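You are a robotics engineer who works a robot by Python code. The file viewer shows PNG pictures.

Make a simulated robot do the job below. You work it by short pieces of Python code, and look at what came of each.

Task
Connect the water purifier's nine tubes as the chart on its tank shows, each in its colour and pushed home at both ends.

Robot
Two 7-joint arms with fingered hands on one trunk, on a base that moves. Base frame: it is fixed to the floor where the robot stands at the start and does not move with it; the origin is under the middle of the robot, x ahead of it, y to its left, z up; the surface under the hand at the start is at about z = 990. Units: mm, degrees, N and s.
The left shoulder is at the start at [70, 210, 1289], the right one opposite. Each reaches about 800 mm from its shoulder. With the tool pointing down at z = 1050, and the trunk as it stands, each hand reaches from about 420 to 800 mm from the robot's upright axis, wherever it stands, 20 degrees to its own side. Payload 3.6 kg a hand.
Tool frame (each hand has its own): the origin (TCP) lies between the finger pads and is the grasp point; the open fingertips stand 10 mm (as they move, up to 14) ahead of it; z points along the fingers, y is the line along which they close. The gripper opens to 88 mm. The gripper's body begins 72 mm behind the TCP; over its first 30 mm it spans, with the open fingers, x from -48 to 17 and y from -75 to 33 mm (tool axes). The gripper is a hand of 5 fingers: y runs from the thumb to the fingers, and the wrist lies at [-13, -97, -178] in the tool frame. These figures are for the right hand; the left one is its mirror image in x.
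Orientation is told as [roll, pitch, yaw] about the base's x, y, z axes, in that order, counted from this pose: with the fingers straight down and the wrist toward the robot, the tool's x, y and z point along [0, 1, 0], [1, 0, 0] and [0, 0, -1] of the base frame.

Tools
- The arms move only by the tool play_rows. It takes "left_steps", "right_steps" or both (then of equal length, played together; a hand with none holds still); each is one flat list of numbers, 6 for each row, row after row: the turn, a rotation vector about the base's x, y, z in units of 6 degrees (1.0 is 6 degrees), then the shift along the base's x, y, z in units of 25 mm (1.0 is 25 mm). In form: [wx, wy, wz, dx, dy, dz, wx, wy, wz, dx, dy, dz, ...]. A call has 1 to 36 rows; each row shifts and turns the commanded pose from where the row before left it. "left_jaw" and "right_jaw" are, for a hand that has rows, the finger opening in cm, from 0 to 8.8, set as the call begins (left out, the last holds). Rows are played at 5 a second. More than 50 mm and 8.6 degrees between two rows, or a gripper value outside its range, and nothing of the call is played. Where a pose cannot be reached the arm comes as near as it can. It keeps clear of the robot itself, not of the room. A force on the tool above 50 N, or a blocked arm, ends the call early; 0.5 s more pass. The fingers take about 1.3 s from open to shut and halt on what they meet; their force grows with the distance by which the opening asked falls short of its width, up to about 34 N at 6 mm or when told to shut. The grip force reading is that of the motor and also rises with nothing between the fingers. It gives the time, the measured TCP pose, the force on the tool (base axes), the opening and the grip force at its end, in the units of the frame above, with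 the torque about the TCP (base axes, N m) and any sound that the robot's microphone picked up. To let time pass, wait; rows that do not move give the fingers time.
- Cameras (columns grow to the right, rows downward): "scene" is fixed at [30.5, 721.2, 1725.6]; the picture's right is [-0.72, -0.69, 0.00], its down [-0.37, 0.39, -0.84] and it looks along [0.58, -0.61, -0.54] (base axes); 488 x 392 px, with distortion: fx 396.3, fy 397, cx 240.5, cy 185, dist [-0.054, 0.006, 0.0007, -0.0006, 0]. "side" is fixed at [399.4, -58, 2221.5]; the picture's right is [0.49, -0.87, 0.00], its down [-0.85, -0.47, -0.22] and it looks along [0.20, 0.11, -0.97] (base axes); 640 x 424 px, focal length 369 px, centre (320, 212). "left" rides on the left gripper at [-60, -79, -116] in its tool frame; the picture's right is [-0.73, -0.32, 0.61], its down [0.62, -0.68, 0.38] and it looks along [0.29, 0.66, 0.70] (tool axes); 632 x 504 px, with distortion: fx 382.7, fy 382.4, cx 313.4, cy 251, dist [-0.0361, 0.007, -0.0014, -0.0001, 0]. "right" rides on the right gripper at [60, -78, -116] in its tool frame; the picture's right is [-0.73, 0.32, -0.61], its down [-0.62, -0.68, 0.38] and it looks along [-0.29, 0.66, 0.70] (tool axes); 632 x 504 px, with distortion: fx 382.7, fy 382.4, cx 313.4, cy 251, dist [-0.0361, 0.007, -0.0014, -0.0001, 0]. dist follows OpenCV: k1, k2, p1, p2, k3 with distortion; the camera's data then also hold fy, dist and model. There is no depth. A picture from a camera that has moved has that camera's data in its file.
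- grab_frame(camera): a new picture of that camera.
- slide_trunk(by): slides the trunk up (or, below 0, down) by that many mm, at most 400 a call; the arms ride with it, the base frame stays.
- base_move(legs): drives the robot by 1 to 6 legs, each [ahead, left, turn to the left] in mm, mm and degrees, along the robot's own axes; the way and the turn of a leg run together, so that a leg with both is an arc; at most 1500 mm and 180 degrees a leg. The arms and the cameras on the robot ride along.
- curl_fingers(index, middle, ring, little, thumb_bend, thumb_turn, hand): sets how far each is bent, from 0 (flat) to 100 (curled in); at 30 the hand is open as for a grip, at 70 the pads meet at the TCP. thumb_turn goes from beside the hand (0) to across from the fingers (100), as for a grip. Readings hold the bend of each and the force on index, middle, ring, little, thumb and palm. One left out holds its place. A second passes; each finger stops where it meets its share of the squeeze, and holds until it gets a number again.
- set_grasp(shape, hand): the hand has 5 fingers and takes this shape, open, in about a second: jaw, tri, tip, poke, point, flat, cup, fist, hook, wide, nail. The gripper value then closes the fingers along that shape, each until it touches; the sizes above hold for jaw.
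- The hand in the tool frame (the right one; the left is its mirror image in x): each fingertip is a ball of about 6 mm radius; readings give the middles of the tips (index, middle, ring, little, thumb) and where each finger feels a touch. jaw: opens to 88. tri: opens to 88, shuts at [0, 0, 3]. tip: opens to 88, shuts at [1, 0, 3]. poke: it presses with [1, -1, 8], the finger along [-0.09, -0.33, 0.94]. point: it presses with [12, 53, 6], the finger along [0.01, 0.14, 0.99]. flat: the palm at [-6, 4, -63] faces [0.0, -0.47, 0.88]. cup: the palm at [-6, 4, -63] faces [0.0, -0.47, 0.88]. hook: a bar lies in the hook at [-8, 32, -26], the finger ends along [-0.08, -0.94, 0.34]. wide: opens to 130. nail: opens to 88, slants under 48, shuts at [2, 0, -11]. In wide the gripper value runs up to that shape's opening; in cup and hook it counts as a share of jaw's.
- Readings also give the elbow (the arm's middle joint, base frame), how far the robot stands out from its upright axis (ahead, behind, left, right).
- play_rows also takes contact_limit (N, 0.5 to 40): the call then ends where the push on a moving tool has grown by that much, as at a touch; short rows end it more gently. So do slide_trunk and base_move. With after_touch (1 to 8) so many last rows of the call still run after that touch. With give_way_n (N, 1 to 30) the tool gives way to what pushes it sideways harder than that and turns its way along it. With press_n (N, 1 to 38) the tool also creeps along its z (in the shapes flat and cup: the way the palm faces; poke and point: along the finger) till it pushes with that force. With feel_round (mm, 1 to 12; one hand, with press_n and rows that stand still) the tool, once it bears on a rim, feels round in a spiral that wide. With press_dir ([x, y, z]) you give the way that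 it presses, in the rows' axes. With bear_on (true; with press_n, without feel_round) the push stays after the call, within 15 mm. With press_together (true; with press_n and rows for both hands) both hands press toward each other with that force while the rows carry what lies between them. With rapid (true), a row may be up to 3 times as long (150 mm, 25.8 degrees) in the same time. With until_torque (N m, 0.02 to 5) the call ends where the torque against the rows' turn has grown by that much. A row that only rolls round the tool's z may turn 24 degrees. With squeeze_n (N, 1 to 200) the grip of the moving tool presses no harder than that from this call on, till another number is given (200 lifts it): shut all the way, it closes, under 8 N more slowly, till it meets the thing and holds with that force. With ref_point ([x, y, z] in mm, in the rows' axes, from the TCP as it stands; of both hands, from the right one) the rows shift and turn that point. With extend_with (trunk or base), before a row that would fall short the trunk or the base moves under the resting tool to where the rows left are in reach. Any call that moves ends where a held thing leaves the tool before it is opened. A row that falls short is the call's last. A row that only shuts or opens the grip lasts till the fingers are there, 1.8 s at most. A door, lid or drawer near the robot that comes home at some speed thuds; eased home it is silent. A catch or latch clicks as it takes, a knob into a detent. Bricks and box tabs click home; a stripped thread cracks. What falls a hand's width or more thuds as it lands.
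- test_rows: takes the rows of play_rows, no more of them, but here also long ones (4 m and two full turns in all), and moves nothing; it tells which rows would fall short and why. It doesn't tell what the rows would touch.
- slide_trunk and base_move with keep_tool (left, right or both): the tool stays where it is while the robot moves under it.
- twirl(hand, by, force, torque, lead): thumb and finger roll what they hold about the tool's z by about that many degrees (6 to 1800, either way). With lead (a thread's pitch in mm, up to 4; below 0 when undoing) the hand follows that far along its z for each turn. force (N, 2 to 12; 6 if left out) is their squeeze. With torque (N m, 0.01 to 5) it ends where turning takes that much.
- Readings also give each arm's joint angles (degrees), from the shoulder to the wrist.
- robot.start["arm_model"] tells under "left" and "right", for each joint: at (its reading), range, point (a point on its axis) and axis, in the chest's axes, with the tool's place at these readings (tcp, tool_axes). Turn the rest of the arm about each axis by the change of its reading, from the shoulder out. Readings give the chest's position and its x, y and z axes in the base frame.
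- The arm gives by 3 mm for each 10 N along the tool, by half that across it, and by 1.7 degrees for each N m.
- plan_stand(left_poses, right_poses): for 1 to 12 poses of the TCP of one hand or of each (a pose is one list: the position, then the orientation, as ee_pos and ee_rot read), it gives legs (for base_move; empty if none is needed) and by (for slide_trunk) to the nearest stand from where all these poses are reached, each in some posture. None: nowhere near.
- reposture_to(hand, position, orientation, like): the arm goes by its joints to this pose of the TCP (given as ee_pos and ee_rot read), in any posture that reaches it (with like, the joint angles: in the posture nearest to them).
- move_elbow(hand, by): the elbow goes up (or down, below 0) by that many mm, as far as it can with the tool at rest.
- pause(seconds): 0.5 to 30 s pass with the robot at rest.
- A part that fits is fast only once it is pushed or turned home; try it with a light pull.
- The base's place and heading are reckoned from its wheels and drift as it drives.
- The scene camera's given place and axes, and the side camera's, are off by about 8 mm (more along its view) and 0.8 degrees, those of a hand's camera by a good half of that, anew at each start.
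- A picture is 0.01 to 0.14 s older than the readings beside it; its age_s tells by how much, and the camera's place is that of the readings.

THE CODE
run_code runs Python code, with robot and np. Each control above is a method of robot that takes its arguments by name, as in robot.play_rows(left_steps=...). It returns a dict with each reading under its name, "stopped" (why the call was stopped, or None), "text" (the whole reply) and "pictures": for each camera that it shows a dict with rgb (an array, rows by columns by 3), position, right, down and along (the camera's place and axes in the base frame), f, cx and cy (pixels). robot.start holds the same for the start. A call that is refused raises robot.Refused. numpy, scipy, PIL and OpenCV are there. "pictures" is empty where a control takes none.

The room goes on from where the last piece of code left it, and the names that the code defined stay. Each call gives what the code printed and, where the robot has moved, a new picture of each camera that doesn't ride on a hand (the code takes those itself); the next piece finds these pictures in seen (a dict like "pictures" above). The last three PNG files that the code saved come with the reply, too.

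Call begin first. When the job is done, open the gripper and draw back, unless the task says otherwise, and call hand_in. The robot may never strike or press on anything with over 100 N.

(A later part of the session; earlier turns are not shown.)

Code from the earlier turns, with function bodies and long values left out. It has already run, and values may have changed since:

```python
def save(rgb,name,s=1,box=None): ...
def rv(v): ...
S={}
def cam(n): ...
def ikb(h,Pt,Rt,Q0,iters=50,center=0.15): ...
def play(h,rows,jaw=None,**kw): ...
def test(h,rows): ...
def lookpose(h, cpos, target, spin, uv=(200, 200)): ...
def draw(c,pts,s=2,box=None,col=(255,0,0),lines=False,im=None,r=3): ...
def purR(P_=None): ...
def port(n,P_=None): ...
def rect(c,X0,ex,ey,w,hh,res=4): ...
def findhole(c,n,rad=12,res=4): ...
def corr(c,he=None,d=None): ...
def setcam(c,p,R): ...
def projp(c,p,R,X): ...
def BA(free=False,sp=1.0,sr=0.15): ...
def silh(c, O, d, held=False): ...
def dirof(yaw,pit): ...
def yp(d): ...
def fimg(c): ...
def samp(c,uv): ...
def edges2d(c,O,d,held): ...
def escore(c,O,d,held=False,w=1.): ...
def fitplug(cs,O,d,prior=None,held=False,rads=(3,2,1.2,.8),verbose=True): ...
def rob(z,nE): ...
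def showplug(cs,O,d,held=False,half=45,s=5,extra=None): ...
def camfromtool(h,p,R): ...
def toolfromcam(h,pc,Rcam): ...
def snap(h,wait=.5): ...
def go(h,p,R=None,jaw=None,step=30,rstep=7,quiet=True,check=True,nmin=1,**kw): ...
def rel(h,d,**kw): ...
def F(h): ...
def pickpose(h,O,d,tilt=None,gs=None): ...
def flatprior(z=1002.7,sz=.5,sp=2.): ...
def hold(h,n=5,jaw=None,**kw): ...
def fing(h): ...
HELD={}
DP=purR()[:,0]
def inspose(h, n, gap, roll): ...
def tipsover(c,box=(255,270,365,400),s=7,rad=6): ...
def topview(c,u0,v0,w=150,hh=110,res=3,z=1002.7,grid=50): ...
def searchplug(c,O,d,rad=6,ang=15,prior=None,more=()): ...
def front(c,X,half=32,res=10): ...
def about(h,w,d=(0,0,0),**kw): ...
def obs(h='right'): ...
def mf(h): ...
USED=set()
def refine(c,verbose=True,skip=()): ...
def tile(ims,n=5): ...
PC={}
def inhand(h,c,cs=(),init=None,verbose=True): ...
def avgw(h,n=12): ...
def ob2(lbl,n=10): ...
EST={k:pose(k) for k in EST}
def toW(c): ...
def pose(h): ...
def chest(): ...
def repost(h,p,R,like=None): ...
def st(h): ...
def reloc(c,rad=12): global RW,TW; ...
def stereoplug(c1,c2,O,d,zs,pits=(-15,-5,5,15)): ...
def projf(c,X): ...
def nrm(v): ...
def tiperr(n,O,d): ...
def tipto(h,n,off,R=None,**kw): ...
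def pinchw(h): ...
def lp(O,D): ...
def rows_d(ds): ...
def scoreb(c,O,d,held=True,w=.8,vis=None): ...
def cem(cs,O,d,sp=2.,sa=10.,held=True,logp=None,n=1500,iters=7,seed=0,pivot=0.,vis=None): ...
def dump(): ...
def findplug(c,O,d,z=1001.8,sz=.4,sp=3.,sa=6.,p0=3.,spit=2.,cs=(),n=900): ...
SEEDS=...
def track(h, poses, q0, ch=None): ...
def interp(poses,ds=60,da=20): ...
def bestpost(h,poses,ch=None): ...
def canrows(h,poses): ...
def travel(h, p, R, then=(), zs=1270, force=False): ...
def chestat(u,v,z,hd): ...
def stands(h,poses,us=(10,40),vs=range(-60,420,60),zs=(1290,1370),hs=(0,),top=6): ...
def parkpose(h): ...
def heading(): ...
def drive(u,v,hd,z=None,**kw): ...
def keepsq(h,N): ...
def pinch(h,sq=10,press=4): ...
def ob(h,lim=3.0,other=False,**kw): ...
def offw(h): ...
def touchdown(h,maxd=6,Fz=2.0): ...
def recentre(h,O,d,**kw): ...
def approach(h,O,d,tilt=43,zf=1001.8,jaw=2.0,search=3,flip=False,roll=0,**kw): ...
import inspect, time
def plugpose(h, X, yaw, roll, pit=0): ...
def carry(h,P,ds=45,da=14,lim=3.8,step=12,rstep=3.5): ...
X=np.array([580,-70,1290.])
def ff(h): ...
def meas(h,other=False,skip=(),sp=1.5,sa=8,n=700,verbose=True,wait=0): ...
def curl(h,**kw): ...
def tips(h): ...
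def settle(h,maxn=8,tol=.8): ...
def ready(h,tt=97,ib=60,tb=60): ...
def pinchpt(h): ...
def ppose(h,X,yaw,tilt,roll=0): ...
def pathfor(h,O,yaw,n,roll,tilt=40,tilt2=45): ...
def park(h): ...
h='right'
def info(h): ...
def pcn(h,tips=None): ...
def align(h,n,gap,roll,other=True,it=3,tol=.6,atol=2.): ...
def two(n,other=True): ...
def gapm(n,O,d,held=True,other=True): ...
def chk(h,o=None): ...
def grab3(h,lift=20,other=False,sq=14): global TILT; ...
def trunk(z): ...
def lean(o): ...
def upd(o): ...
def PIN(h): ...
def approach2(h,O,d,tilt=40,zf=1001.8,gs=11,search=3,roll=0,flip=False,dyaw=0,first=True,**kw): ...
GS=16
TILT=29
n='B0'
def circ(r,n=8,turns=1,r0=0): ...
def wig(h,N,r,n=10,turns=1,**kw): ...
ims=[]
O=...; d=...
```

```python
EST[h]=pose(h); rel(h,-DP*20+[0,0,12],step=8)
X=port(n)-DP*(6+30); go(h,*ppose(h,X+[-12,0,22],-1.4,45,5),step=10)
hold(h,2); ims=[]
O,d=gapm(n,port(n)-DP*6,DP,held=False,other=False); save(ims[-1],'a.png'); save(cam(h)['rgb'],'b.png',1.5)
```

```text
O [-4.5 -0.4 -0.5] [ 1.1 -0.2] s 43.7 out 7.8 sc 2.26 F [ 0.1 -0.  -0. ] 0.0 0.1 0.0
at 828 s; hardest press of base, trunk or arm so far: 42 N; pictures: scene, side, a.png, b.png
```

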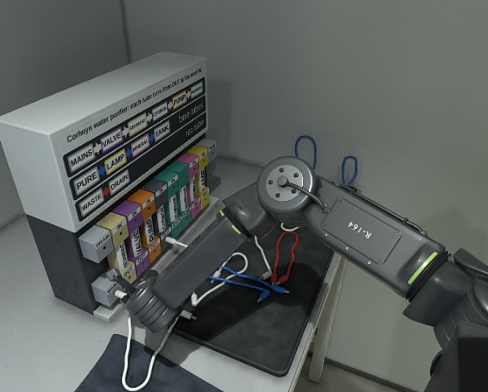

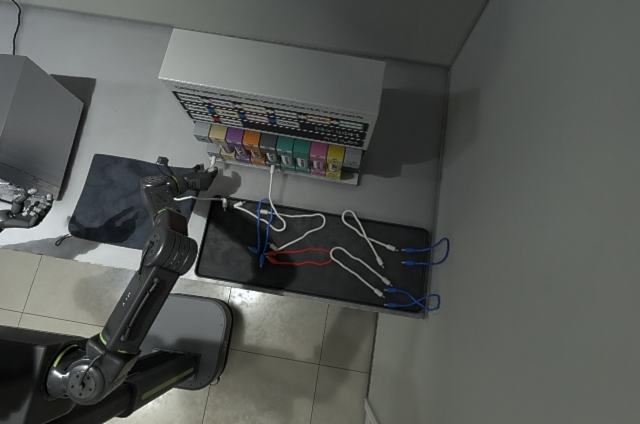

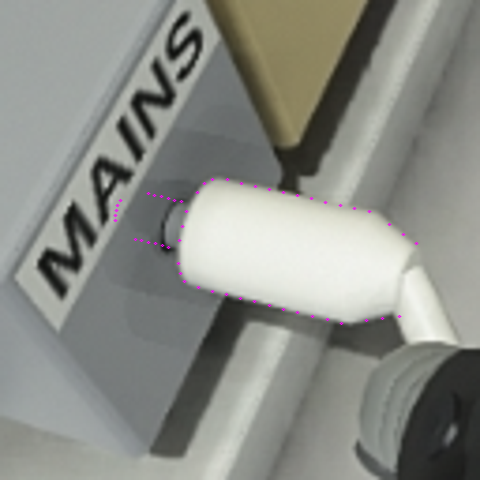

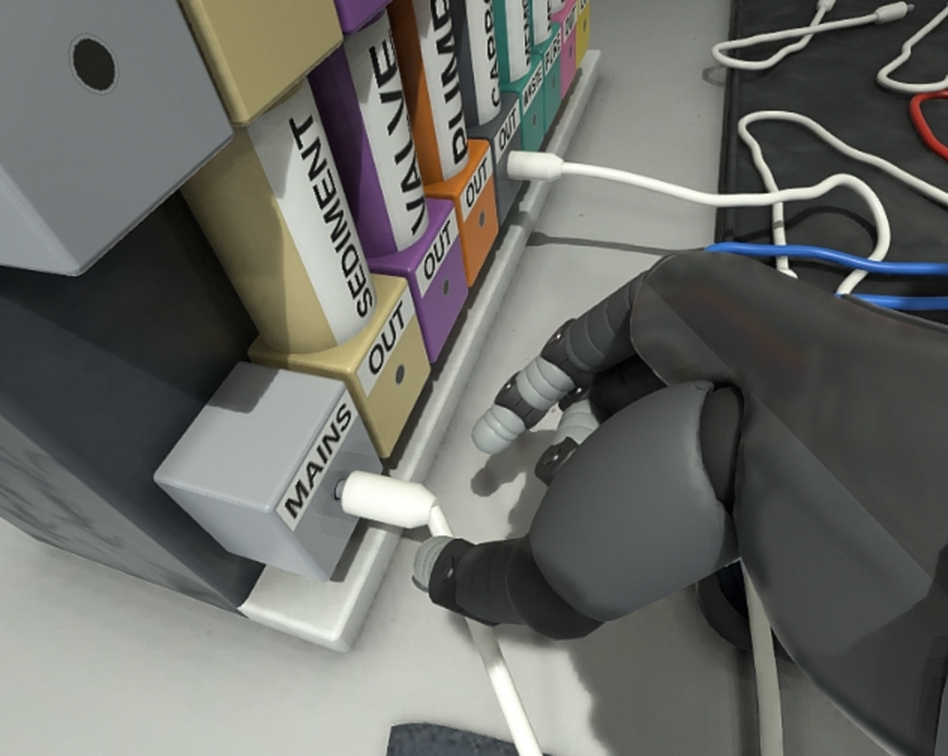

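```python
ims=[]
X=O-DP*34; X[1:]=(port(n)-DP*38.5)[1:]
p,R=ppose(h,X,-1.4,52,5); print(canrows(h,[(p+[0,0,15],R),(p,R),(p+DP*15,R)]))
go(h,p+[-3,0,15],R,step=8); c=snap(h); refine(c,True,[n]); go(h,p,R,step=4,contact_limit=3)
hold(h,7,jaw=0,squeeze_n=9); info(h); O,d=gapm(n,O,d,held=False,other=False)
o=wig(h,6,1.0); O,d=gapm(n,O,d,held=False,other=False); info(h)
save(tile(ims,2),'a.png',1.2)
```

```text
(True, 'every row is in reach')
refine ['B1', 'B2', 'B3'] [ 0.46  0.32  0.45  0.   -0.01 -0.  ] res 0.02
   bend [69.0, 100.0] [70.0, 100.0] I [0.7, 3.4, 2.6] M [-6.6, -2.5, -48.3] T [-0.4, -0.3, 2.6] ff [0.0, 0.1, 0.0] touch []
   O [-2.9 -0.6 -1.1] [ 6.  12.3] s 34.9 out 7.3 sc 2.32 F [-1.2  0.1  0.2] 0.0 0.1 0.0
   wig adv 2.2 F [-6.7 -0.7  0.9] []
   O [-2.2 -0.6 -1. ] [ 9.5 22.9] s 32.5 out 8.3 sc 2.14 F [-6.7 -0.7  0.9] 0.1 0.1 0.1
   bend [70.0, 98.0] [70.0, 100.0] I [0.7, 3.4, 2.6] M [-7.0, -3.4, -46.0] T [-1.0, -0.9, 1.5] ff [0.1, 0.1, 0.1] touch []
at 838 s; hardest press of base, trunk or arm so far: 42 N; pictures: scene, side, a.png
```

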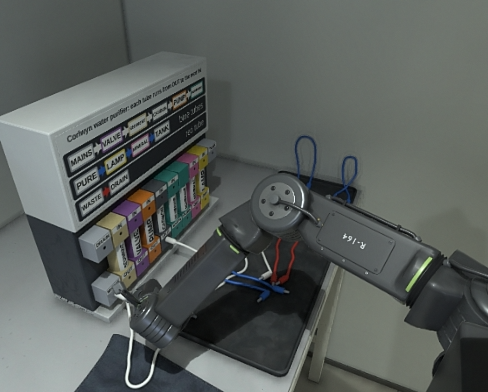

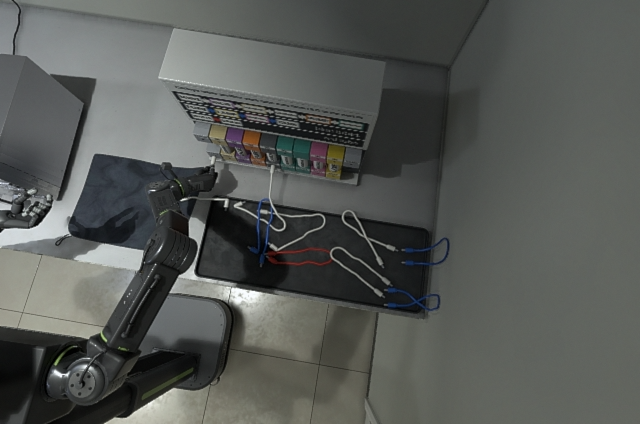

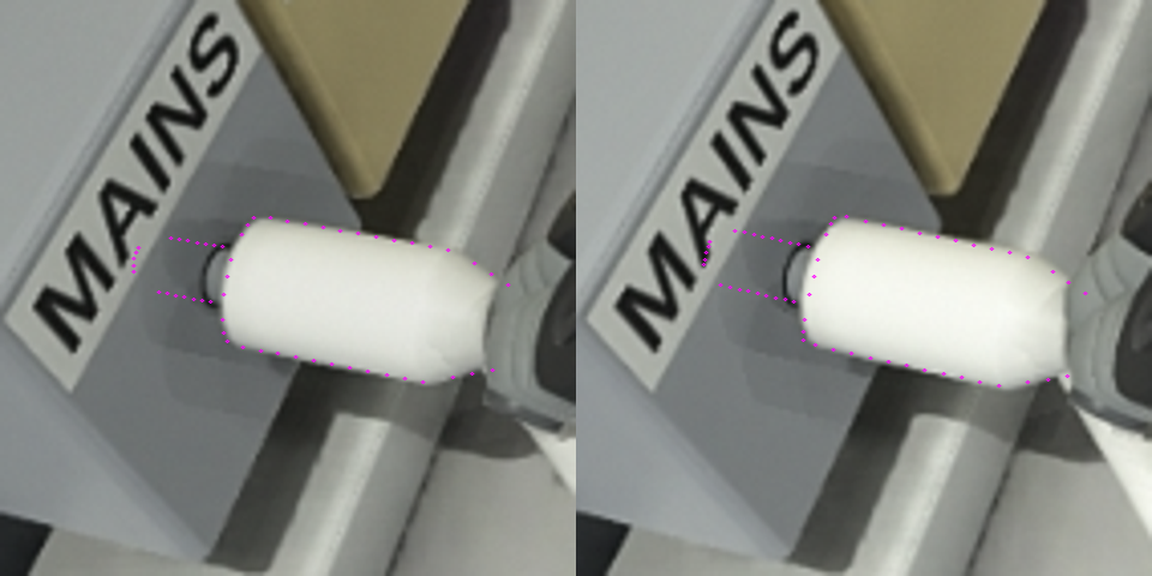

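```python
def gapf(n,g=4,other=False,show=True,cs=None):
    cs=two(n,other) if cs is None else cs
    def lp(O,D):
        t=O-((O-port(n))@DP/(D@DP))[:,None]*D-port(n); return -.02*(t**2).sum(1)-.01*(np.degrees(np.arccos(np.clip(D@DP,-1,1)))/3)**2
    O,d,sb=cem(cs,port(n)-DP*g,DP,np.array([2,.6,.6]),2,held=False,n=600,iters=6,vis=max(0,g-2),logp=lp)
    g=(port(n)-O)@DP; print('   gap %.1f'%g,np.round(yp(purR().T@d),1),'sc %.2f'%sb)
    if show: ims.append(showplug(cs,O,d,False))
    return g
ims=[]; g=gapf(n,4)
for N in (10,13,16,19):
    o=wig(h,N,1.2); g=gapf(n,g)
    if 'heard' in o: break
save(tile(ims,5),'a.png',.65)
```

```text
gap 4.7 [-2.6 -2.3] sc 2.06
   wig adv 1.2 F [-9.5 -0.4  0.9] []
   gap 4.4 [-2.3 -1. ] sc 2.06
HEARD snap
   wig adv 3.5 F [-10.8   0.    0.8] []
   gap 0.1 [-0.   0.4] sc 1.99
at 844 s; hardest press of base, trunk or arm so far: 42 N; pictures: scene, side, a.png
```

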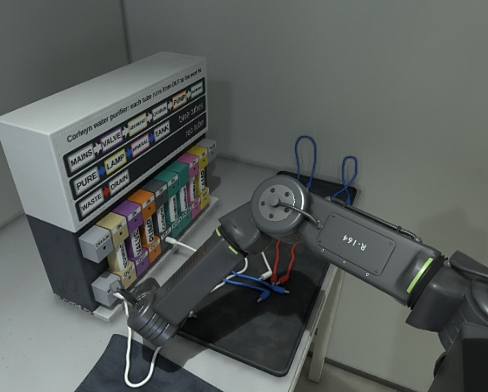

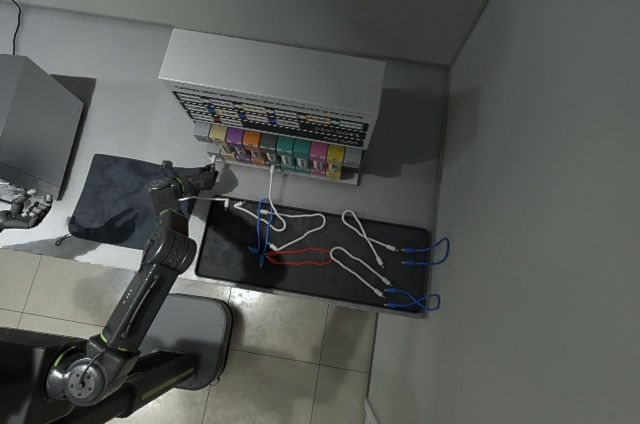

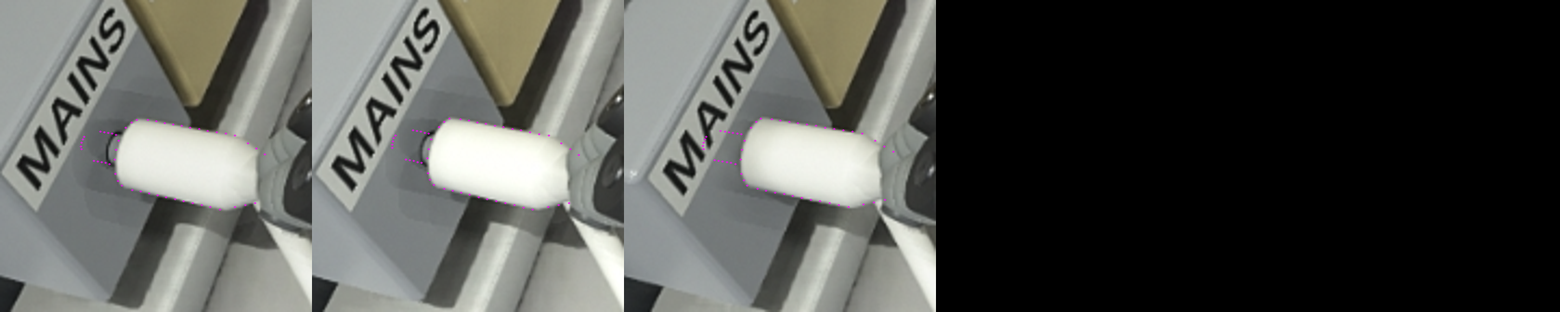

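```python
USED.add('B0')
def leave(h,back=8):
    play(h,rows_d([-DP*back/4]*4)+[[0]*6]); hold(h,4,jaw=2.8,squeeze_n=20); EST[h]=pose(h)
    p=EST[h][0]-DP*12+[0,0,25]
    go(h,p,step=8,contact_limit=6)
    if np.linalg.norm(EST[h][0]-p)>5: go(h,p,step=8,contact_limit=6)
leave(h); ims=[]; gapf(n,0)
rel(h,[-50,0,50],step=25)
for spin in (0,45,90,135):
    p,R=lookpose(h,[520,170,1330],[600,120,1000],spin,uv=(170,260)); ok=canrows(h,[(p,R)])[0]; print(spin,np.round(p),ok)
    if ok: break
go(h,p,R); c=snap(h); refine(c); save(c['rgb'],'b.png',1.5); save(topview(c,590,140,220,170,3),'a.png')
```

```text
gap 0.0 [-3.5 -3.2] sc 2.30
0 [ 505.  119. 1187.] True
refine ['B2', 'B3', 'B5', 'B6'] [-0.62  0.6   0.21  0.03  0.01 -0.03] res 0.21
at 853 s; hardest press of base, trunk or arm so far: 42 N; pictures: scene, side, b.png, a.png
```

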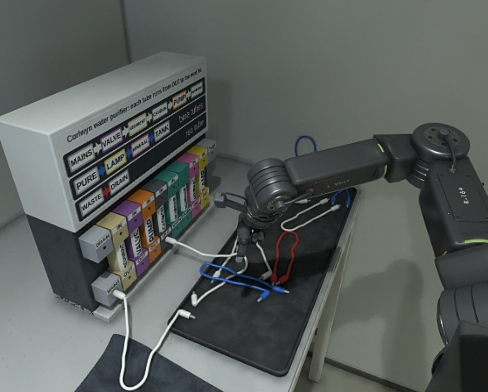

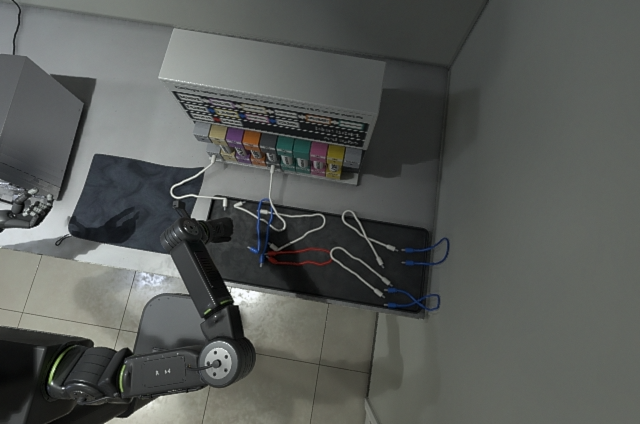

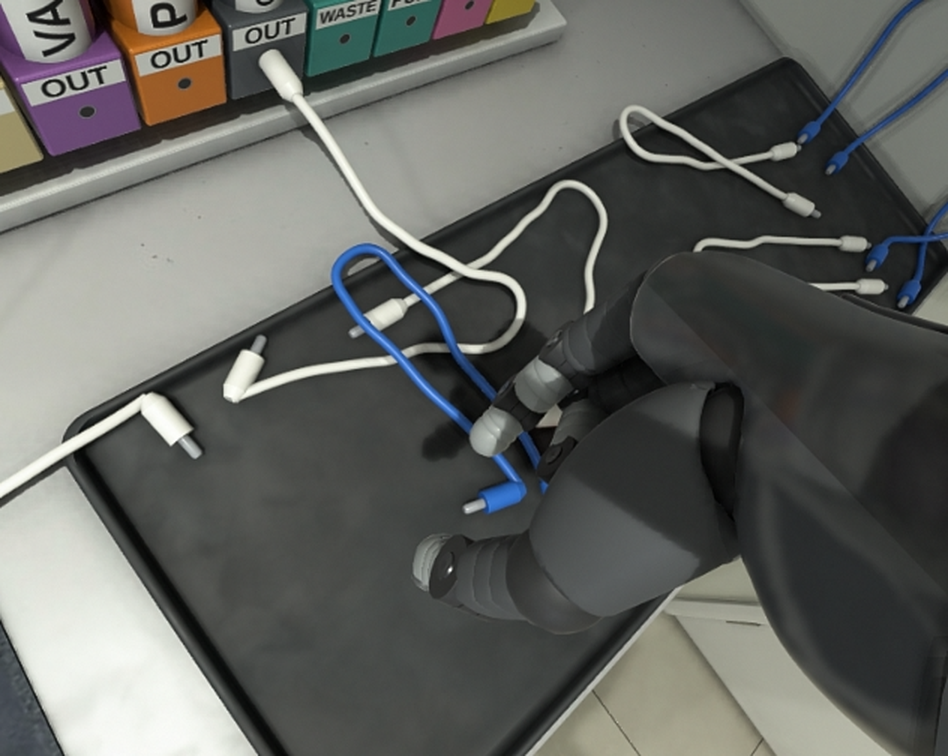

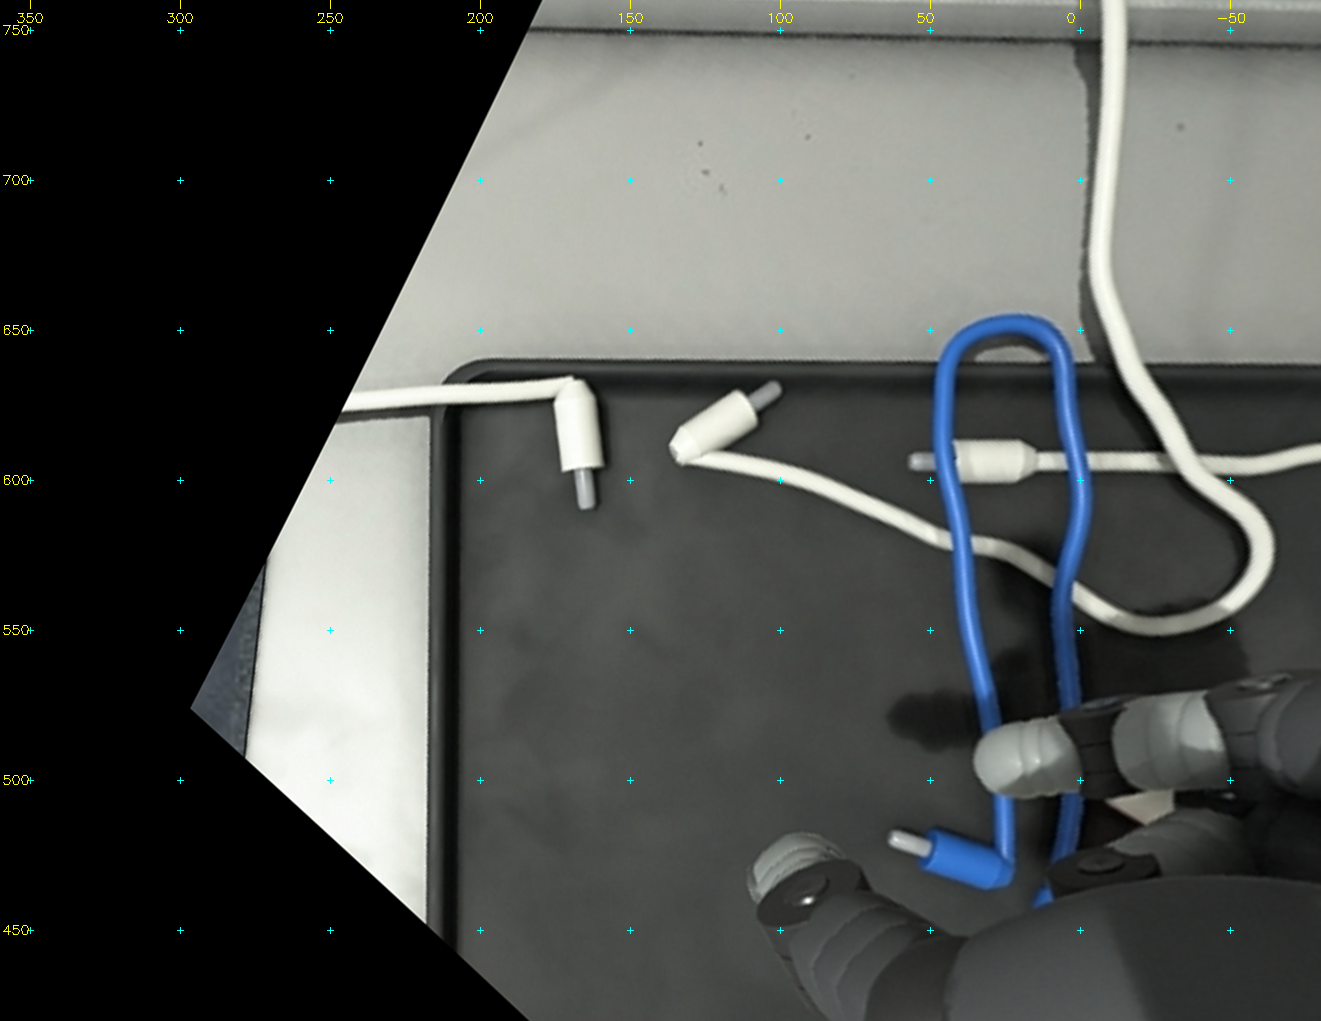

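```python
def track(h,poses,q0,ch=None):
    cp,cR=ch if ch is not None else chest(); Q=np.atleast_2d(np.array(q0,float)); n=len(Q); worst=np.full(n,1e3); Qs=[];Es=[]
    for k,(p,R) in enumerate(poses):
        Q,err,marg,ps=ikb(h,np.tile(cR.T@(np.array(p,float)-cp),(n,1)),np.tile(cR.T@R,(n,1,1)),Q,50 if k==0 else 18)
        sc_=np.where(err<2,marg,-err); L=ps@cR.T+cp; E=L[:,3]; Fm=np.stack([E+(L[:,5]-E)*t for t in (0,.33,.66,1)],1)
        bad=(Fm[:,:,1]<-455).any(1)|(Q[:,1]>95)|((E[:,0]>250)&(E[:,2]<1090))|((Fm[:,:,1]>650)&(Fm[:,:,0]>400)&(Fm[:,:,2]<1360)).any(1)|((Fm[:,:,0]>700)&(Fm[:,:,2]<1530)&(np.abs(Fm[:,:,1])<330)).any(1)
        sc_=np.where(bad,np.minimum(sc_,-1),sc_)
        if k: sc_=np.where(np.abs(Q-Qs[-1]).max(1)>100,np.minimum(sc_,-1),sc_)
        worst=np.minimum(worst,sc_); Qs.append(Q.copy()); Es.append(E)
    return worst,np.array(Qs),np.array(Es)
def stands(h,poses,us=(40,),vs=range(60,480,70),zs=(1300,1380),hs=(-30,-15,0,15),top=5,seeds=None):
    # all stands at once
    seeds=np.array(SEEDS[1:6] if seeds is None else seeds,float); C=[(u,v,z,hd) for u in us for v in vs for z in zs for hd in hs]; m=len(seeds)
    cp=np.repeat([c[:3] for c in C],m,0).astype(float); cR=np.repeat([rv([0,0,c[3]]) for c in C],m,0); Q=np.tile(seeds,(len(C),1)); worst=np.full(len(Q),1e3)
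    for k,(p,R) in enumerate(poses):
        Q0=Q; Q,err,marg,ps=ikb(h,np.einsum('nji,nj->ni',cR,np.array(p,float)-cp),np.einsum('nji,jk->nik',cR,R),Q.copy(),50 if k==0 else 18)
        sc_=np.where(err<2,marg,-err); L=np.einsum('nij,nkj->nki',cR,ps)+cp[:,None]; E=L[:,3]; Fm=np.stack([E+(L[:,5]-E)*t for t in (0,.33,.66,1)],1)
        bad=(Fm[:,:,1]<-455).any(1)|(Q[:,1]>95)|((E[:,0]>250)&(E[:,2]<1090))|((Fm[:,:,1]>650)&(Fm[:,:,0]>400)&(Fm[:,:,2]<1360)).any(1)|((Fm[:,:,0]>700)&(Fm[:,:,2]<1530)&(np.abs(Fm[:,:,1])<330)).any(1)
        if k: bad|=np.abs(Q-Q0).max(1)>100
        worst=np.minimum(worst,np.where(bad,np.minimum(sc_,-1),sc_))
    w=worst.reshape(len(C),m).max(1); out=sorted([(int(round(a)),)+c for a,c in zip(w,C)],reverse=True); return out[:top]
def inspath(h,n,roll,tilt=40):
    P=port(n); return [ppose(h,P-DP*70,-1.4,tilt,roll),ppose(h,P-DP*17,-1.4,tilt,roll),ppose(h,P-DP*34,-1.4,52,roll)]
def pickpath(h,O,yaw,tilt=40):
    X=np.array(O,float)-12*dirof(yaw,0); return [ppose(h,X+[0,0,110],yaw,tilt),ppose(h,X,yaw,tilt),ppose(h,X+[0,0,110],yaw,tilt)]
h='right'; t0=time.time()
for roll in (10,40):
    P=pickpath(h,[478,52,1002],73)+pickpath(h,[470,120,1002],100)+[ppose(h,[500,50,1380],70,50,roll),ppose(h,[600,-229,1380],0,50,roll)]+inspath(h,'T9',roll)
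    print(roll,stands(h,interp(P,100,25)),round(time.time()-t0))
```

```text
10 [(11, 40, 270, 1300, -15), (10, 40, 270, 1380, -15), (8, 40, 200, 1300, -15), (7, 40, 130, 1300, -15), (6, 40, 200, 1380, -15)] 3
40 [(17, 40, 200, 1380, -15), (13, 40, 130, 1300, -15), (12, 40, 200, 1300, -15), (11, 40, 130, 1380, -15), (5, 40, 270, 1380, 0)] 5
at 853 s; hardest press of base, trunk or arm so far: 42 N; pictures: none, as the robot has not moved
```

```python
def goto(u,v,z,hd):
    park('right'); park('left'); drive(u,v,hd,z,contact_limit=15)
    for hh in ('right','left'):
        c=snap(hh); reloc(c)
park('right'); drive(40,200,-15,1360,contact_limit=15); park('left')
for hh in ('right','left'):
    c=snap(hh); reloc(c)
hold(h,3,jaw=2.2)
O=np.array([478,52,1001.8]); d=dirof(73,2)
p,R=ppose(h,O-12*d,73,35); travel(h,p+[-10,-25,70],R,then=[(p,R)])
c=snap(h); reloc(c); O,d,sb=findplug(c,O,d,sp=4); save(c['rgb'],'b.png',1.5); save(showplug([c],O,d),'a.png')
```

```text
chest [  37.69  207.25 1356.9 ] heading -15.3
reloc 13 [-2.18 -3.13  1.34  0.07 -0.04 -0.2 ] res 0.05 chest [  36.84  206.11 1361.1 ]
reloc 8 [ 0.09 -1.84  0.69 -0.05 -0.02  0.14] res 0.07 chest [  37.22  203.1  1361.1 ]
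reloc 7 [ 0.19  2.13  0.17  0.03 -0.   -0.13] res 0.06 chest [  39.86  206.04 1356.3 ]
  plug [ 477.68   52.57 1002.03] [73.7  3.8] score 2.17
at 877 s; hardest press of base, trunk or arm so far: 42 N; pictures: scene, side, b.png, a.png
```

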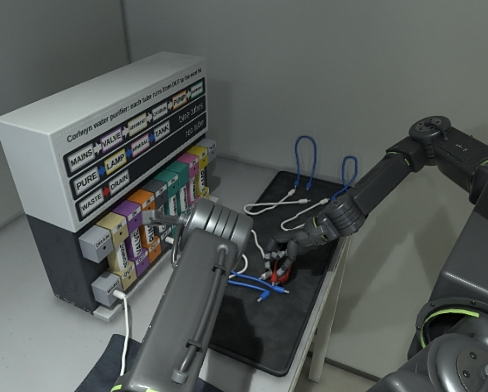

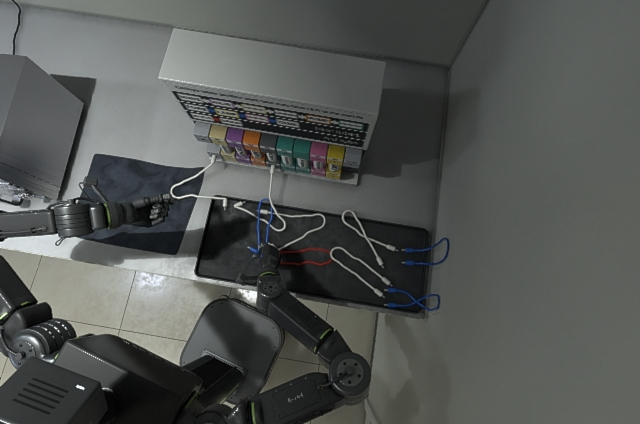

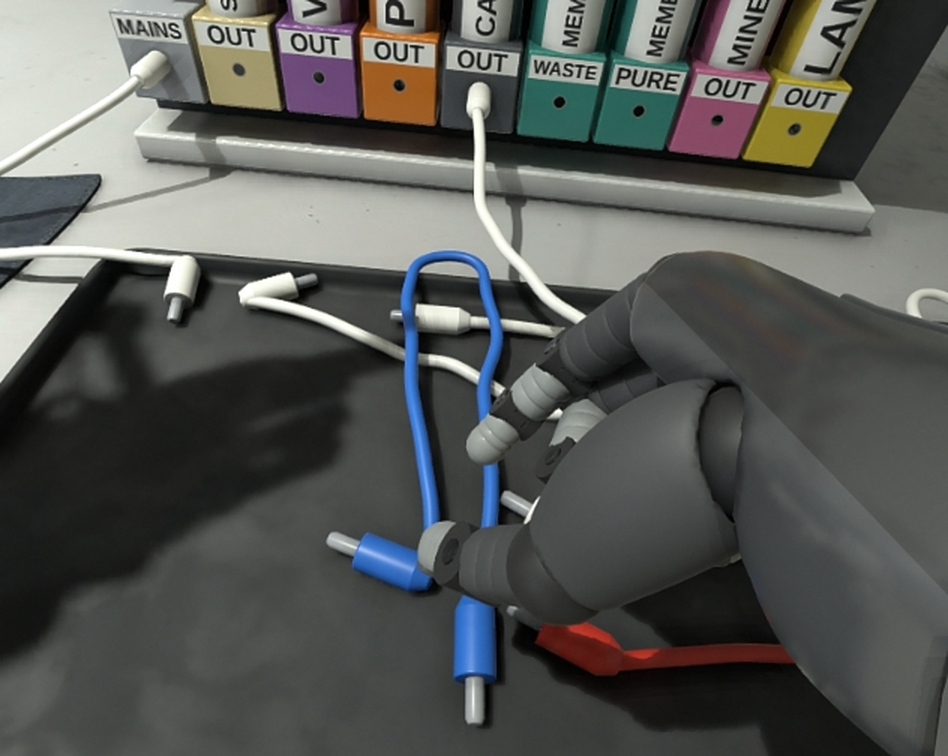

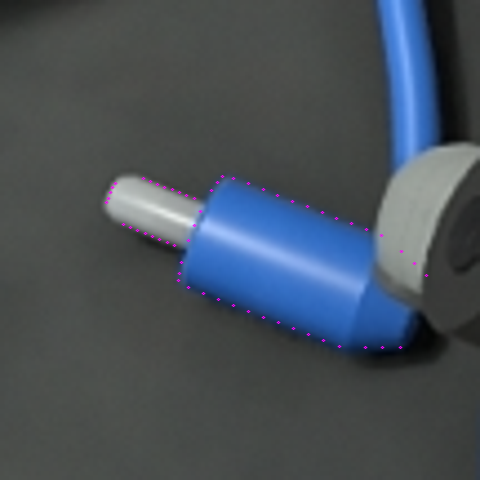

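```python
def grab2(h,lift=12,sq=7,tilt=29,gs=16):
    global TILT,GS
    hold(h,7,jaw=0,squeeze_n=sq); HELD.pop(h,None); GS=gs; TILT=tilt-3
    rel(h,[0,0,lift],step=6); chk(h); return ob(h,6)
def setdown(h,zf=1001.8):
    Ot,dt=HELD[h]; z=(EST[h][0]+EST[h][1]@(Ot-14*dt))[2]
    rel(h,[0,0,zf+1-z],step=4,contact_limit=3); hold(h,5,jaw=2.4,squeeze_n=20); EST[h]=pose(h)
    p=EST[h][0]+[0,0,25]; go(h,p,step=8,contact_limit=10)
    if np.linalg.norm(EST[h][0]-p)>5: go(h,p,step=8,contact_limit=10)
ims=[]
O,d,im=approach2(h,O,d,tilt=25,gs=12,search=1.5)
O,d,cs=grab2(h,8,tilt=25,gs=12)
O,d,cs=carry(h,[ppose(h,[455,90,1012],100,25),ppose(h,[425,140,1012],120,25)],ds=70,da=30,lim=5)
setdown(h); Ot,dt=HELD[h]; O=O*[1,1,0]+[0,0,1001.8]
rel(h,[10,-20,30],step=20); ready(h); c=snap(h); O,d,sb=findplug(c,O,d,sp=4)
save(tile(ims,3),'a.png',.6); save(c['rgb'],'b.png',1.5)
```

```text
plug [ 478.32   53.09 1002.2 ] [73.9  4. ] score 2.25
  plug [ 477.75   52.65 1001.93] [73.5  2.7] score 2.02
  touch 1.4 [0.0, 0.0, 0.0, 0.0, 1.2, 0.0] [None, None, None, None, [-4.8, -19.1, 11.1]] z 1001.3
  plug [ 477.36   53.46 1001.89] [73.9  2.7] score 2.10
  t890 tip [ 480.5   64.  1010.8] yp [72.7  3.1] tilt 22.2 side 0.6 s 11.7 out 0.5 sc 2.26 ff 3.5 0.0 3.6 op 8.4
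  t892 tip [ 449.3  114.8 1014.9] yp [98.5  3.4] tilt 21.3 side 1.6 s 11.5 out -0.6 sc 2.16 ff 3.7 0.0 3.4 op 9.6
  t894 tip [ 411.6  161.9 1012.1] yp [118.4   3.6] tilt 21.3 side 1.6 s 11.6 out 0.0 sc 2.02 ff 3.6 0.0 3.6 op 9.7
bend [60.0, 0.0, 100.0, 100.0, 56.0, 98.0] tips [5.3, 17.1, 3.1] [-9.1, 91.3, -17.6] [-20.9, -7.8, -52.7] [2.5, -17.9, 3.0] ff [0.0, 0.0, 0.0, 0.0, 0.0, 0.0]
  plug [ 418.07  151.23 1002.14] [119.4   3.6] score 2.21
at 908 s; hardest press of base, trunk or arm so far: 42 N; pictures: scene, side, a.png, b.png
```

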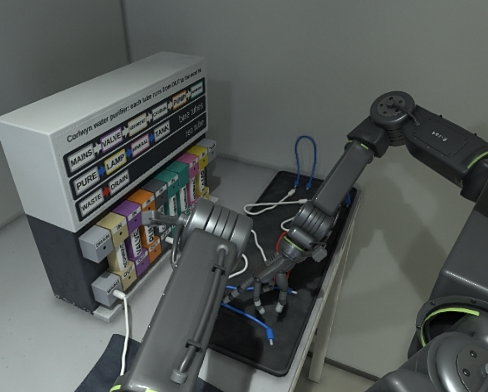

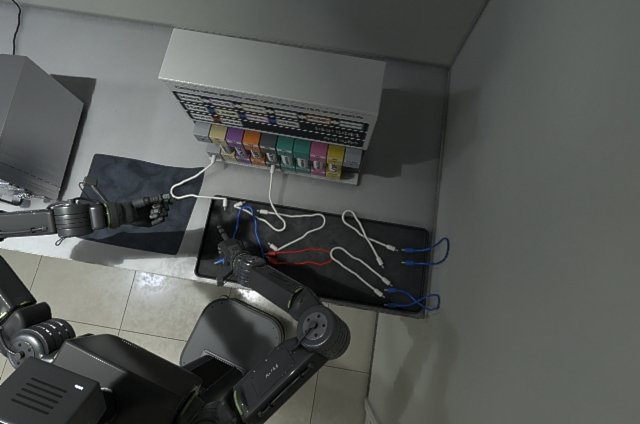

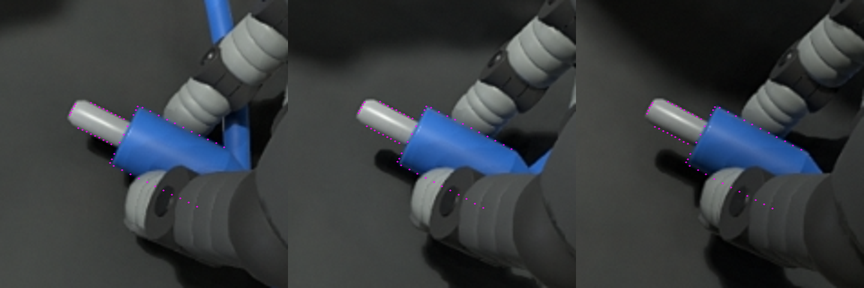

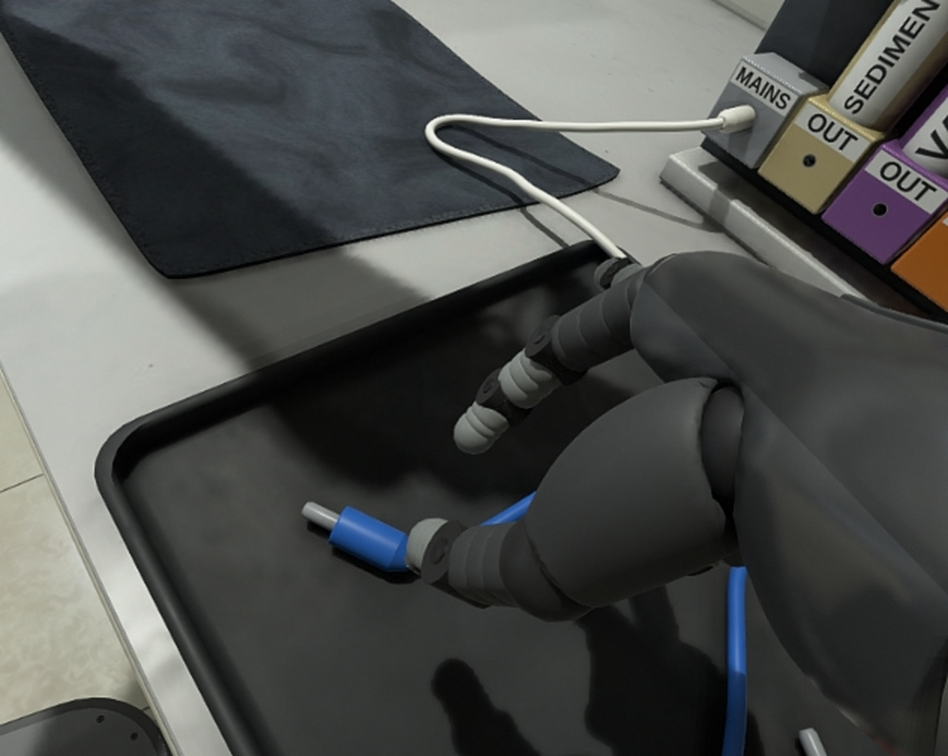

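```python
ims=[]; GS=12
O,d,im=approach2(h,O,d,tilt=37,gs=12,search=1.5)
O,d,cs=grab3(h)
save(tile(ims,2),'a.png'); save(cs[0]['rgb'],'b.png',1.5)
```

```text
plug [ 417.62  150.02 1002.09] [119.3   3.5] score 2.12
  plug [ 416.58  149.43 1002.  ] [121.5   3.7] score 2.13
  touch 1.3 [0.0, 0.0, 0.0, 0.0, 1.6, 0.0] [None, None, None, None, [-0.1, -20.0, 10.2]] z 1002.7
  plug [ 417.55  149.19 1002.  ] [121.1   3.4] score 2.05
   bend [66.0, 0.0] [52.0, 99.0] I [4.6, 8.2, 3.7] M [-8.7, 89.1, -16.1] T [2.9, -16.1, 1.8] ff [1.4, 0.1, 1.6] touch [[3.9, 3.9, 5.6], [0.4, -13.7, 6.7]]
Traceback (most recent call last):
  File "code148", line 3, in <module>
    O,d,cs=grab3(h)
           ~~~~~^^^
  File "code123", line 9, in grab3
    rel(h,[0,0,lift],step=6); chk(h); O,d,cs=ob(h,6,other=other)
                                             ~~^^^^^^^^^^^^^^^^^
  File "code78", line 16, in ob
    if ff(h)<1: raise RuntimeError('lost')
                ^^^^^^^^^^^^^^^^^^^^^^^^^^
RuntimeError: lost
at 920 s; hardest press of base, trunk or arm so far: 42 N; pictures: scene, side
```

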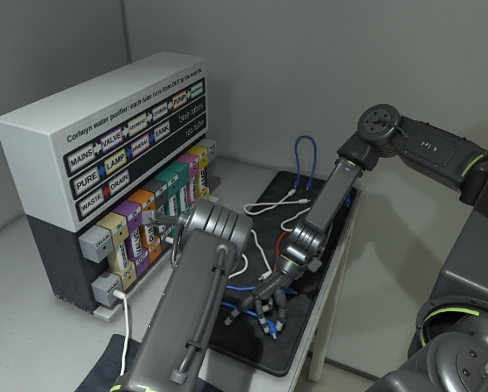

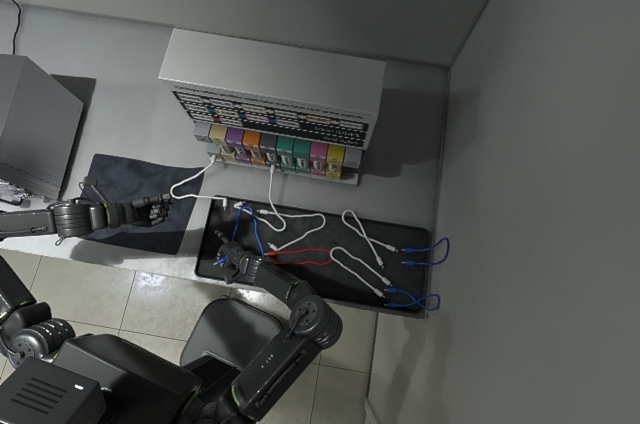

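```python
info(h); c=snap(h,0); save(c['rgb'],'a.png',4,(200,230,440,430))
```

```text
bend [67.0, 0.0] [50.0, 99.0] I [4.6, 8.2, 3.7] M [-8.7, 89.1, -16.1] T [2.8, -16.5, 2.3] ff [0.6, 0.1, 0.6] touch [[3.3, 1.8, 4.6], [2.8, -11.2, 3.7]]
at 920 s; hardest press of base, trunk or arm so far: 42 N; pictures: a.png
```

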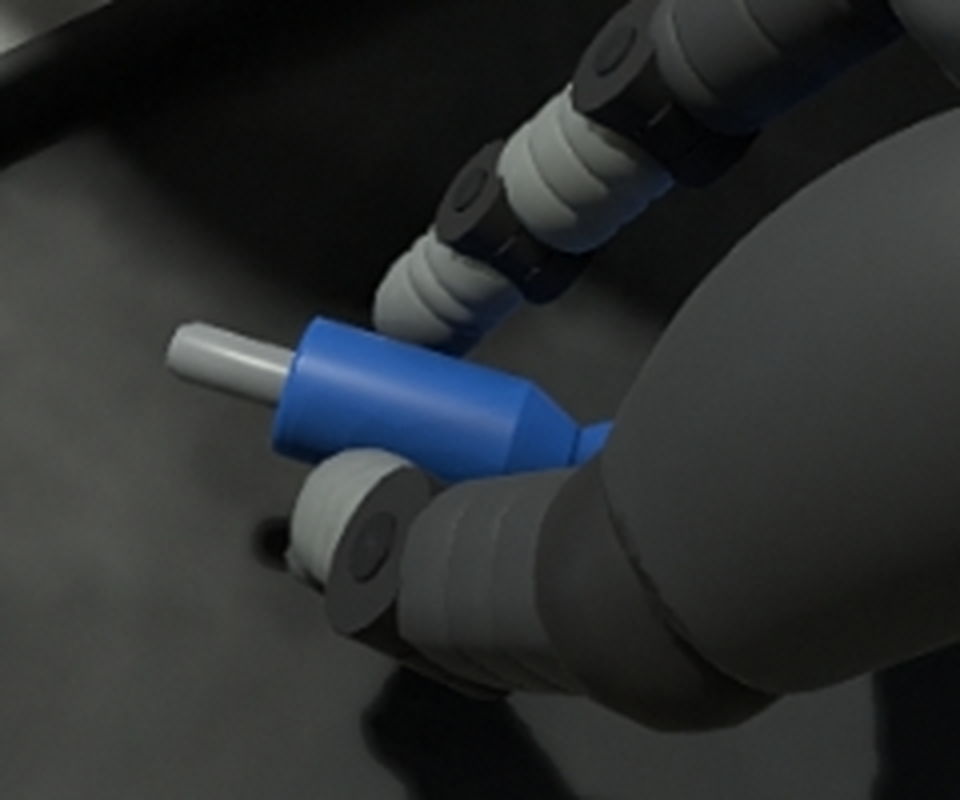

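```python
def third(h,other=False,sq=14):
    for k in range(9):
        chk(h,curl(h,middle=70))
        if S[h+'_finger forces'][1]>.5 or S[h+'_bend'][1]>67: break
    info(h); chk(h,curl(h,middle=72,thumb_turn=100))
    hold(h,1,squeeze_n=sq); chk(h,curl(h,index=72,middle=72,thumb_bend=72)); hold(h,2); info(h)
    return ob(h,6,other=other)
def grab3(h,lift=20,other=False,sq=14):
    global TILT
    rel(h,[0,0,.7]); hold(h,1,squeeze_n=7)
    curl(h,index=66,thumb_bend=70)
    if min(S[h+'_finger forces'][0],S[h+'_finger forces'][4])<2: curl(h,index=68,thumb_bend=70)
    info(h); HELD.pop(h,None); TILT=35
    rel(h,[0,0,3],step=3)
    if min(S[h+'_finger forces'][0],S[h+'_finger forces'][4])<1.8: curl(h,thumb_bend=70); info(h)
    rel(h,[0,0,lift-3],step=6); chk(h); O,d,cs=ob(h,6,other=other)
    return third(h,other,sq)
curl(h,thumb_bend=70); info(h); O,d,cs=ob(h,6)
O,d,cs=third(h)
save(tile(ims,2),'a.png')
```

```text
bend [70.0, 0.0] [48.0, 99.0] I [3.9, 5.0, 3.2] M [-8.7, 89.1, -16.1] T [2.5, -14.2, 3.0] ff [0.1, 0.1, 0.1] touch []
Traceback (most recent call last):
  File "code150", line 18, in <module>
    curl(h,thumb_bend=70); info(h); O,d,cs=ob(h,6)
                                           ~~^^^^^
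  File "code78", line 16, in ob
    if ff(h)<1: raise RuntimeError('lost')
                ^^^^^^^^^^^^^^^^^^^^^^^^^^
RuntimeError: lost
at 921 s; hardest press of base, trunk or arm so far: 42 N; pictures: scene, side
```

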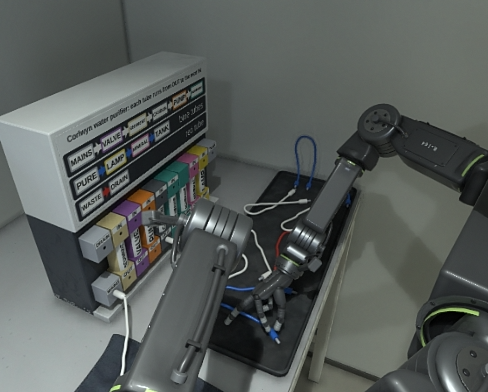

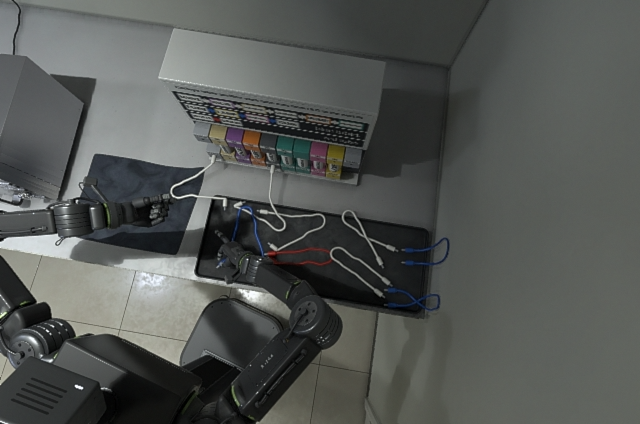

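```python
rel(h,[0,0,10])
for sq in (7,10):
    ready(h); hold(h,1,squeeze_n=sq)
    for k in range(3): curl(h,index=64,thumb_bend=70); print(sq,k,S[h+'_bend'],S[h+'_fingertips'][0],S[h+'_fingertips'][4])
hold(h,1,squeeze_n=20)
for tb in (56,60,62,64,66,68,70,72):
    curl(h,index=55,thumb_bend=tb); curl(h,thumb_bend=tb); print(tb,S[h+'_bend'],S[h+'_fingertips'][4])
```

```text
bend [60.0, 0.0, 100.0, 100.0, 52.0, 98.0] tips [5.4, 16.6, 3.4] [-8.7, 89.1, -16.1] [-20.9, -7.8, -52.7] [2.3, -18.2, 2.3] ff [0.0, 0.0, 0.0, 0.1, 0.0, 0.1]
7 0 [64.0, 0.0, 100.0, 100.0, 70.0, 100.0] [4.6, 13.0, 2.9] [3.1, -5.6, 2.7]
7 1 [64.0, 0.0, 100.0, 100.0, 70.0, 100.0] [4.6, 13.0, 2.9] [4.0, -5.2, 1.3]
7 2 [64.0, 0.0, 100.0, 100.0, 70.0, 100.0] [4.6, 13.0, 2.9] [4.0, -5.2, 1.3]
bend [60.0, 0.0, 100.0, 100.0, 52.0, 99.0] tips [4.5, 17.2, 3.0] [-8.7, 89.1, -16.1] [-20.9, -7.8, -52.7] [2.9, -18.3, 3.0] ff [0.0, 0.0, 0.0, 0.1, 0.0, 0.1]
10 0 [64.0, 0.0, 100.0, 100.0, 72.0, 100.0] [5.5, 12.7, 2.5] [3.4, -4.6, 2.1]
10 1 [64.0, 0.0, 100.0, 100.0, 72.0, 100.0] [5.5, 12.7, 2.5] [3.4, -4.6, 2.1]
10 2 [64.0, 0.0, 100.0, 100.0, 72.0, 100.0] [5.5, 12.7, 2.5] [3.4, -4.6, 2.1]
56 [55.0, 0.0, 100.0, 100.0, 58.0, 98.0] [4.5, -22.8, 2.3]
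60 [55.0, 0.0, 100.0, 100.0, 60.0, 98.0] [4.2, -18.9, 2.7]
62 [55.0, 0.0, 100.0, 100.0, 63.0, 98.0] [3.6, -16.7, 3.3]
64 [55.0, 0.0, 100.0, 100.0, 65.0, 98.0] [3.8, -14.1, 2.6]
66 [55.0, 0.0, 100.0, 100.0, 67.0, 99.0] [3.7, -11.7, 2.2]
68 [55.0, 0.0, 100.0, 100.0, 69.0, 99.0] [3.4, -8.5, 3.3]
70 [55.0, 0.0, 100.0, 100.0, 73.0, 100.0] [3.3, -6.9, 2.2]
72 [55.0, 0.0, 100.0, 100.0, 74.0, 99.0] [4.7, -4.7, 2.2]
at 947 s; hardest press of base, trunk or arm so far: 42 N; pictures: scene, side
```

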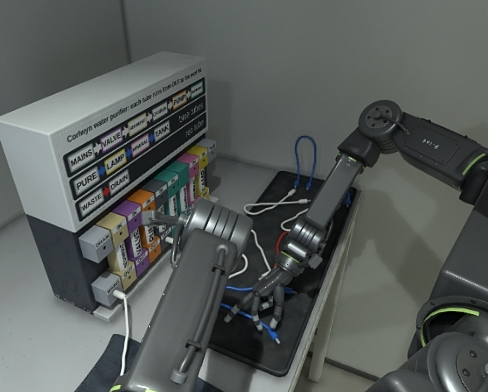

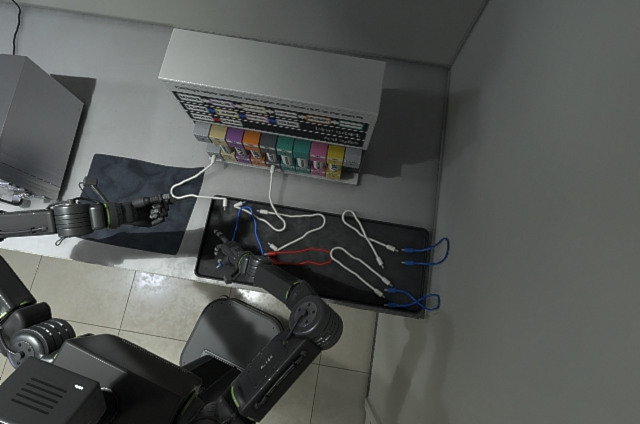

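```python
def grab3(h,lift=20,other=False,sq=14):
    global TILT
    for k in range(3):
        rel(h,[0,0,.5]); hold(h,1,squeeze_n=8)
        if S[h+'_finger forces'][4]<.6: break
    for k in range(4):
        curl(h,index=71,thumb_bend=71); info(h); tp=np.array(S[h+'_fingertips'])
        if S[h+'_finger forces'][0]>2.2 and S[h+'_finger forces'][4]>2.2: break
    HELD.pop(h,None); TILT=35; hold(h,1,squeeze_n=7)
    rel(h,[0,0,lift],step=6); chk(h); info(h); O,d,cs=ob(h,6,other=other)
    return third(h,other,sq)
ready(h,ib=60,tb=61); ims=[]
c=snap(h); O,d,sb=findplug(c,O,d,sp=5,sa=12,n=1500)
O,d,im=approach2(h,O,d,tilt=37,gs=12,search=1.5)
O,d,cs=grab3(h)
save(tile(ims,2),'a.png')
```

```text
bend [60.0, 0.0, 100.0, 100.0, 49.0, 99.0] tips [5.0, 17.8, 2.3] [-8.7, 89.1, -16.1] [-20.9, -7.8, -52.7] [2.9, -17.8, 3.2] ff [0.0, 0.0, 0.0, 0.0, 0.0, 0.1]
  plug [ 407.75  143.09 1001.92] [142.9   2.8] score 1.72
  plug [ 407.67  142.65 1002.07] [143.1   3.9] score 2.00
  plug [ 408.8   142.22 1002.26] [143.7   3.9] score 1.97
  touch 2.0 [0.1, 0.1, 0.0, 0.0, 1.1, 0.0] [None, None, None, None, [-1.7, -19.0, 9.3]] z 1002.9
  plug [ 409.05  142.56 1002.05] [144.4   3.9] score 2.08
   bend [61.0, 0.0] [69.0, 99.0] I [7.3, 14.4, 4.7] M [-8.7, 89.1, -16.1] T [4.1, -8.5, 3.0] ff [2.0, 0.0, 2.5] touch [[5.9, 9.9, 5.2], [3.4, -4.0, 3.9]]
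   bend [59.0, 0.0] [72.0, 100.0] I [5.4, 14.6, 5.5] M [-8.7, 89.1, -16.1] T [2.7, -7.3, 2.9] ff [2.9, 0.1, 4.4] touch [[4.1, 10.5, 5.2], [2.2, -2.7, 4.7]]
STOPPED: stopped in row 1 (right hand): the held thing left the tool; the commanded pose is now the
   bend [63.0, 0.0] [70.0, 100.0] I [5.6, 12.2, 3.1] M [-8.7, 89.1, -16.1] T [2.4, -9.6, 3.2] ff [3.1, 0.1, 3.1] touch [[4.1, 7.2, 4.9], [1.9, -5.2, 3.7]]
  t961 tip [ 399.5  150.1 1022.4] yp [150.7   5.6] tilt 31.5 side -7.1 s 11.1 out 3.8 sc 1.97 ff 3.1 0.1 3.1 op 7.4
Traceback (most recent call last):
  File "code152", line 15, in <module>
    O,d,cs=grab3(h)
           ~~~~~^^^
  File "code152", line 11, in grab3
    return third(h,other,sq)
  File "code150", line 3, in third
    chk(h,curl(h,middle=70))
    ~~~^^^^^^^^^^^^^^^^^^^^^
  File "code123", line 2, in chk
    if (o and o.get('stopped') and 'left the tool' in o['stopped']) or S[h+'_finger forces'][4]<.6: raise RuntimeError('lost')
                                                                                                    ^^^^^^^^^^^^^^^^^^^^^^^^^^
RuntimeError: lost
at 964 s; hardest press of base, trunk or arm so far: 42 N; pictures: scene, side
```

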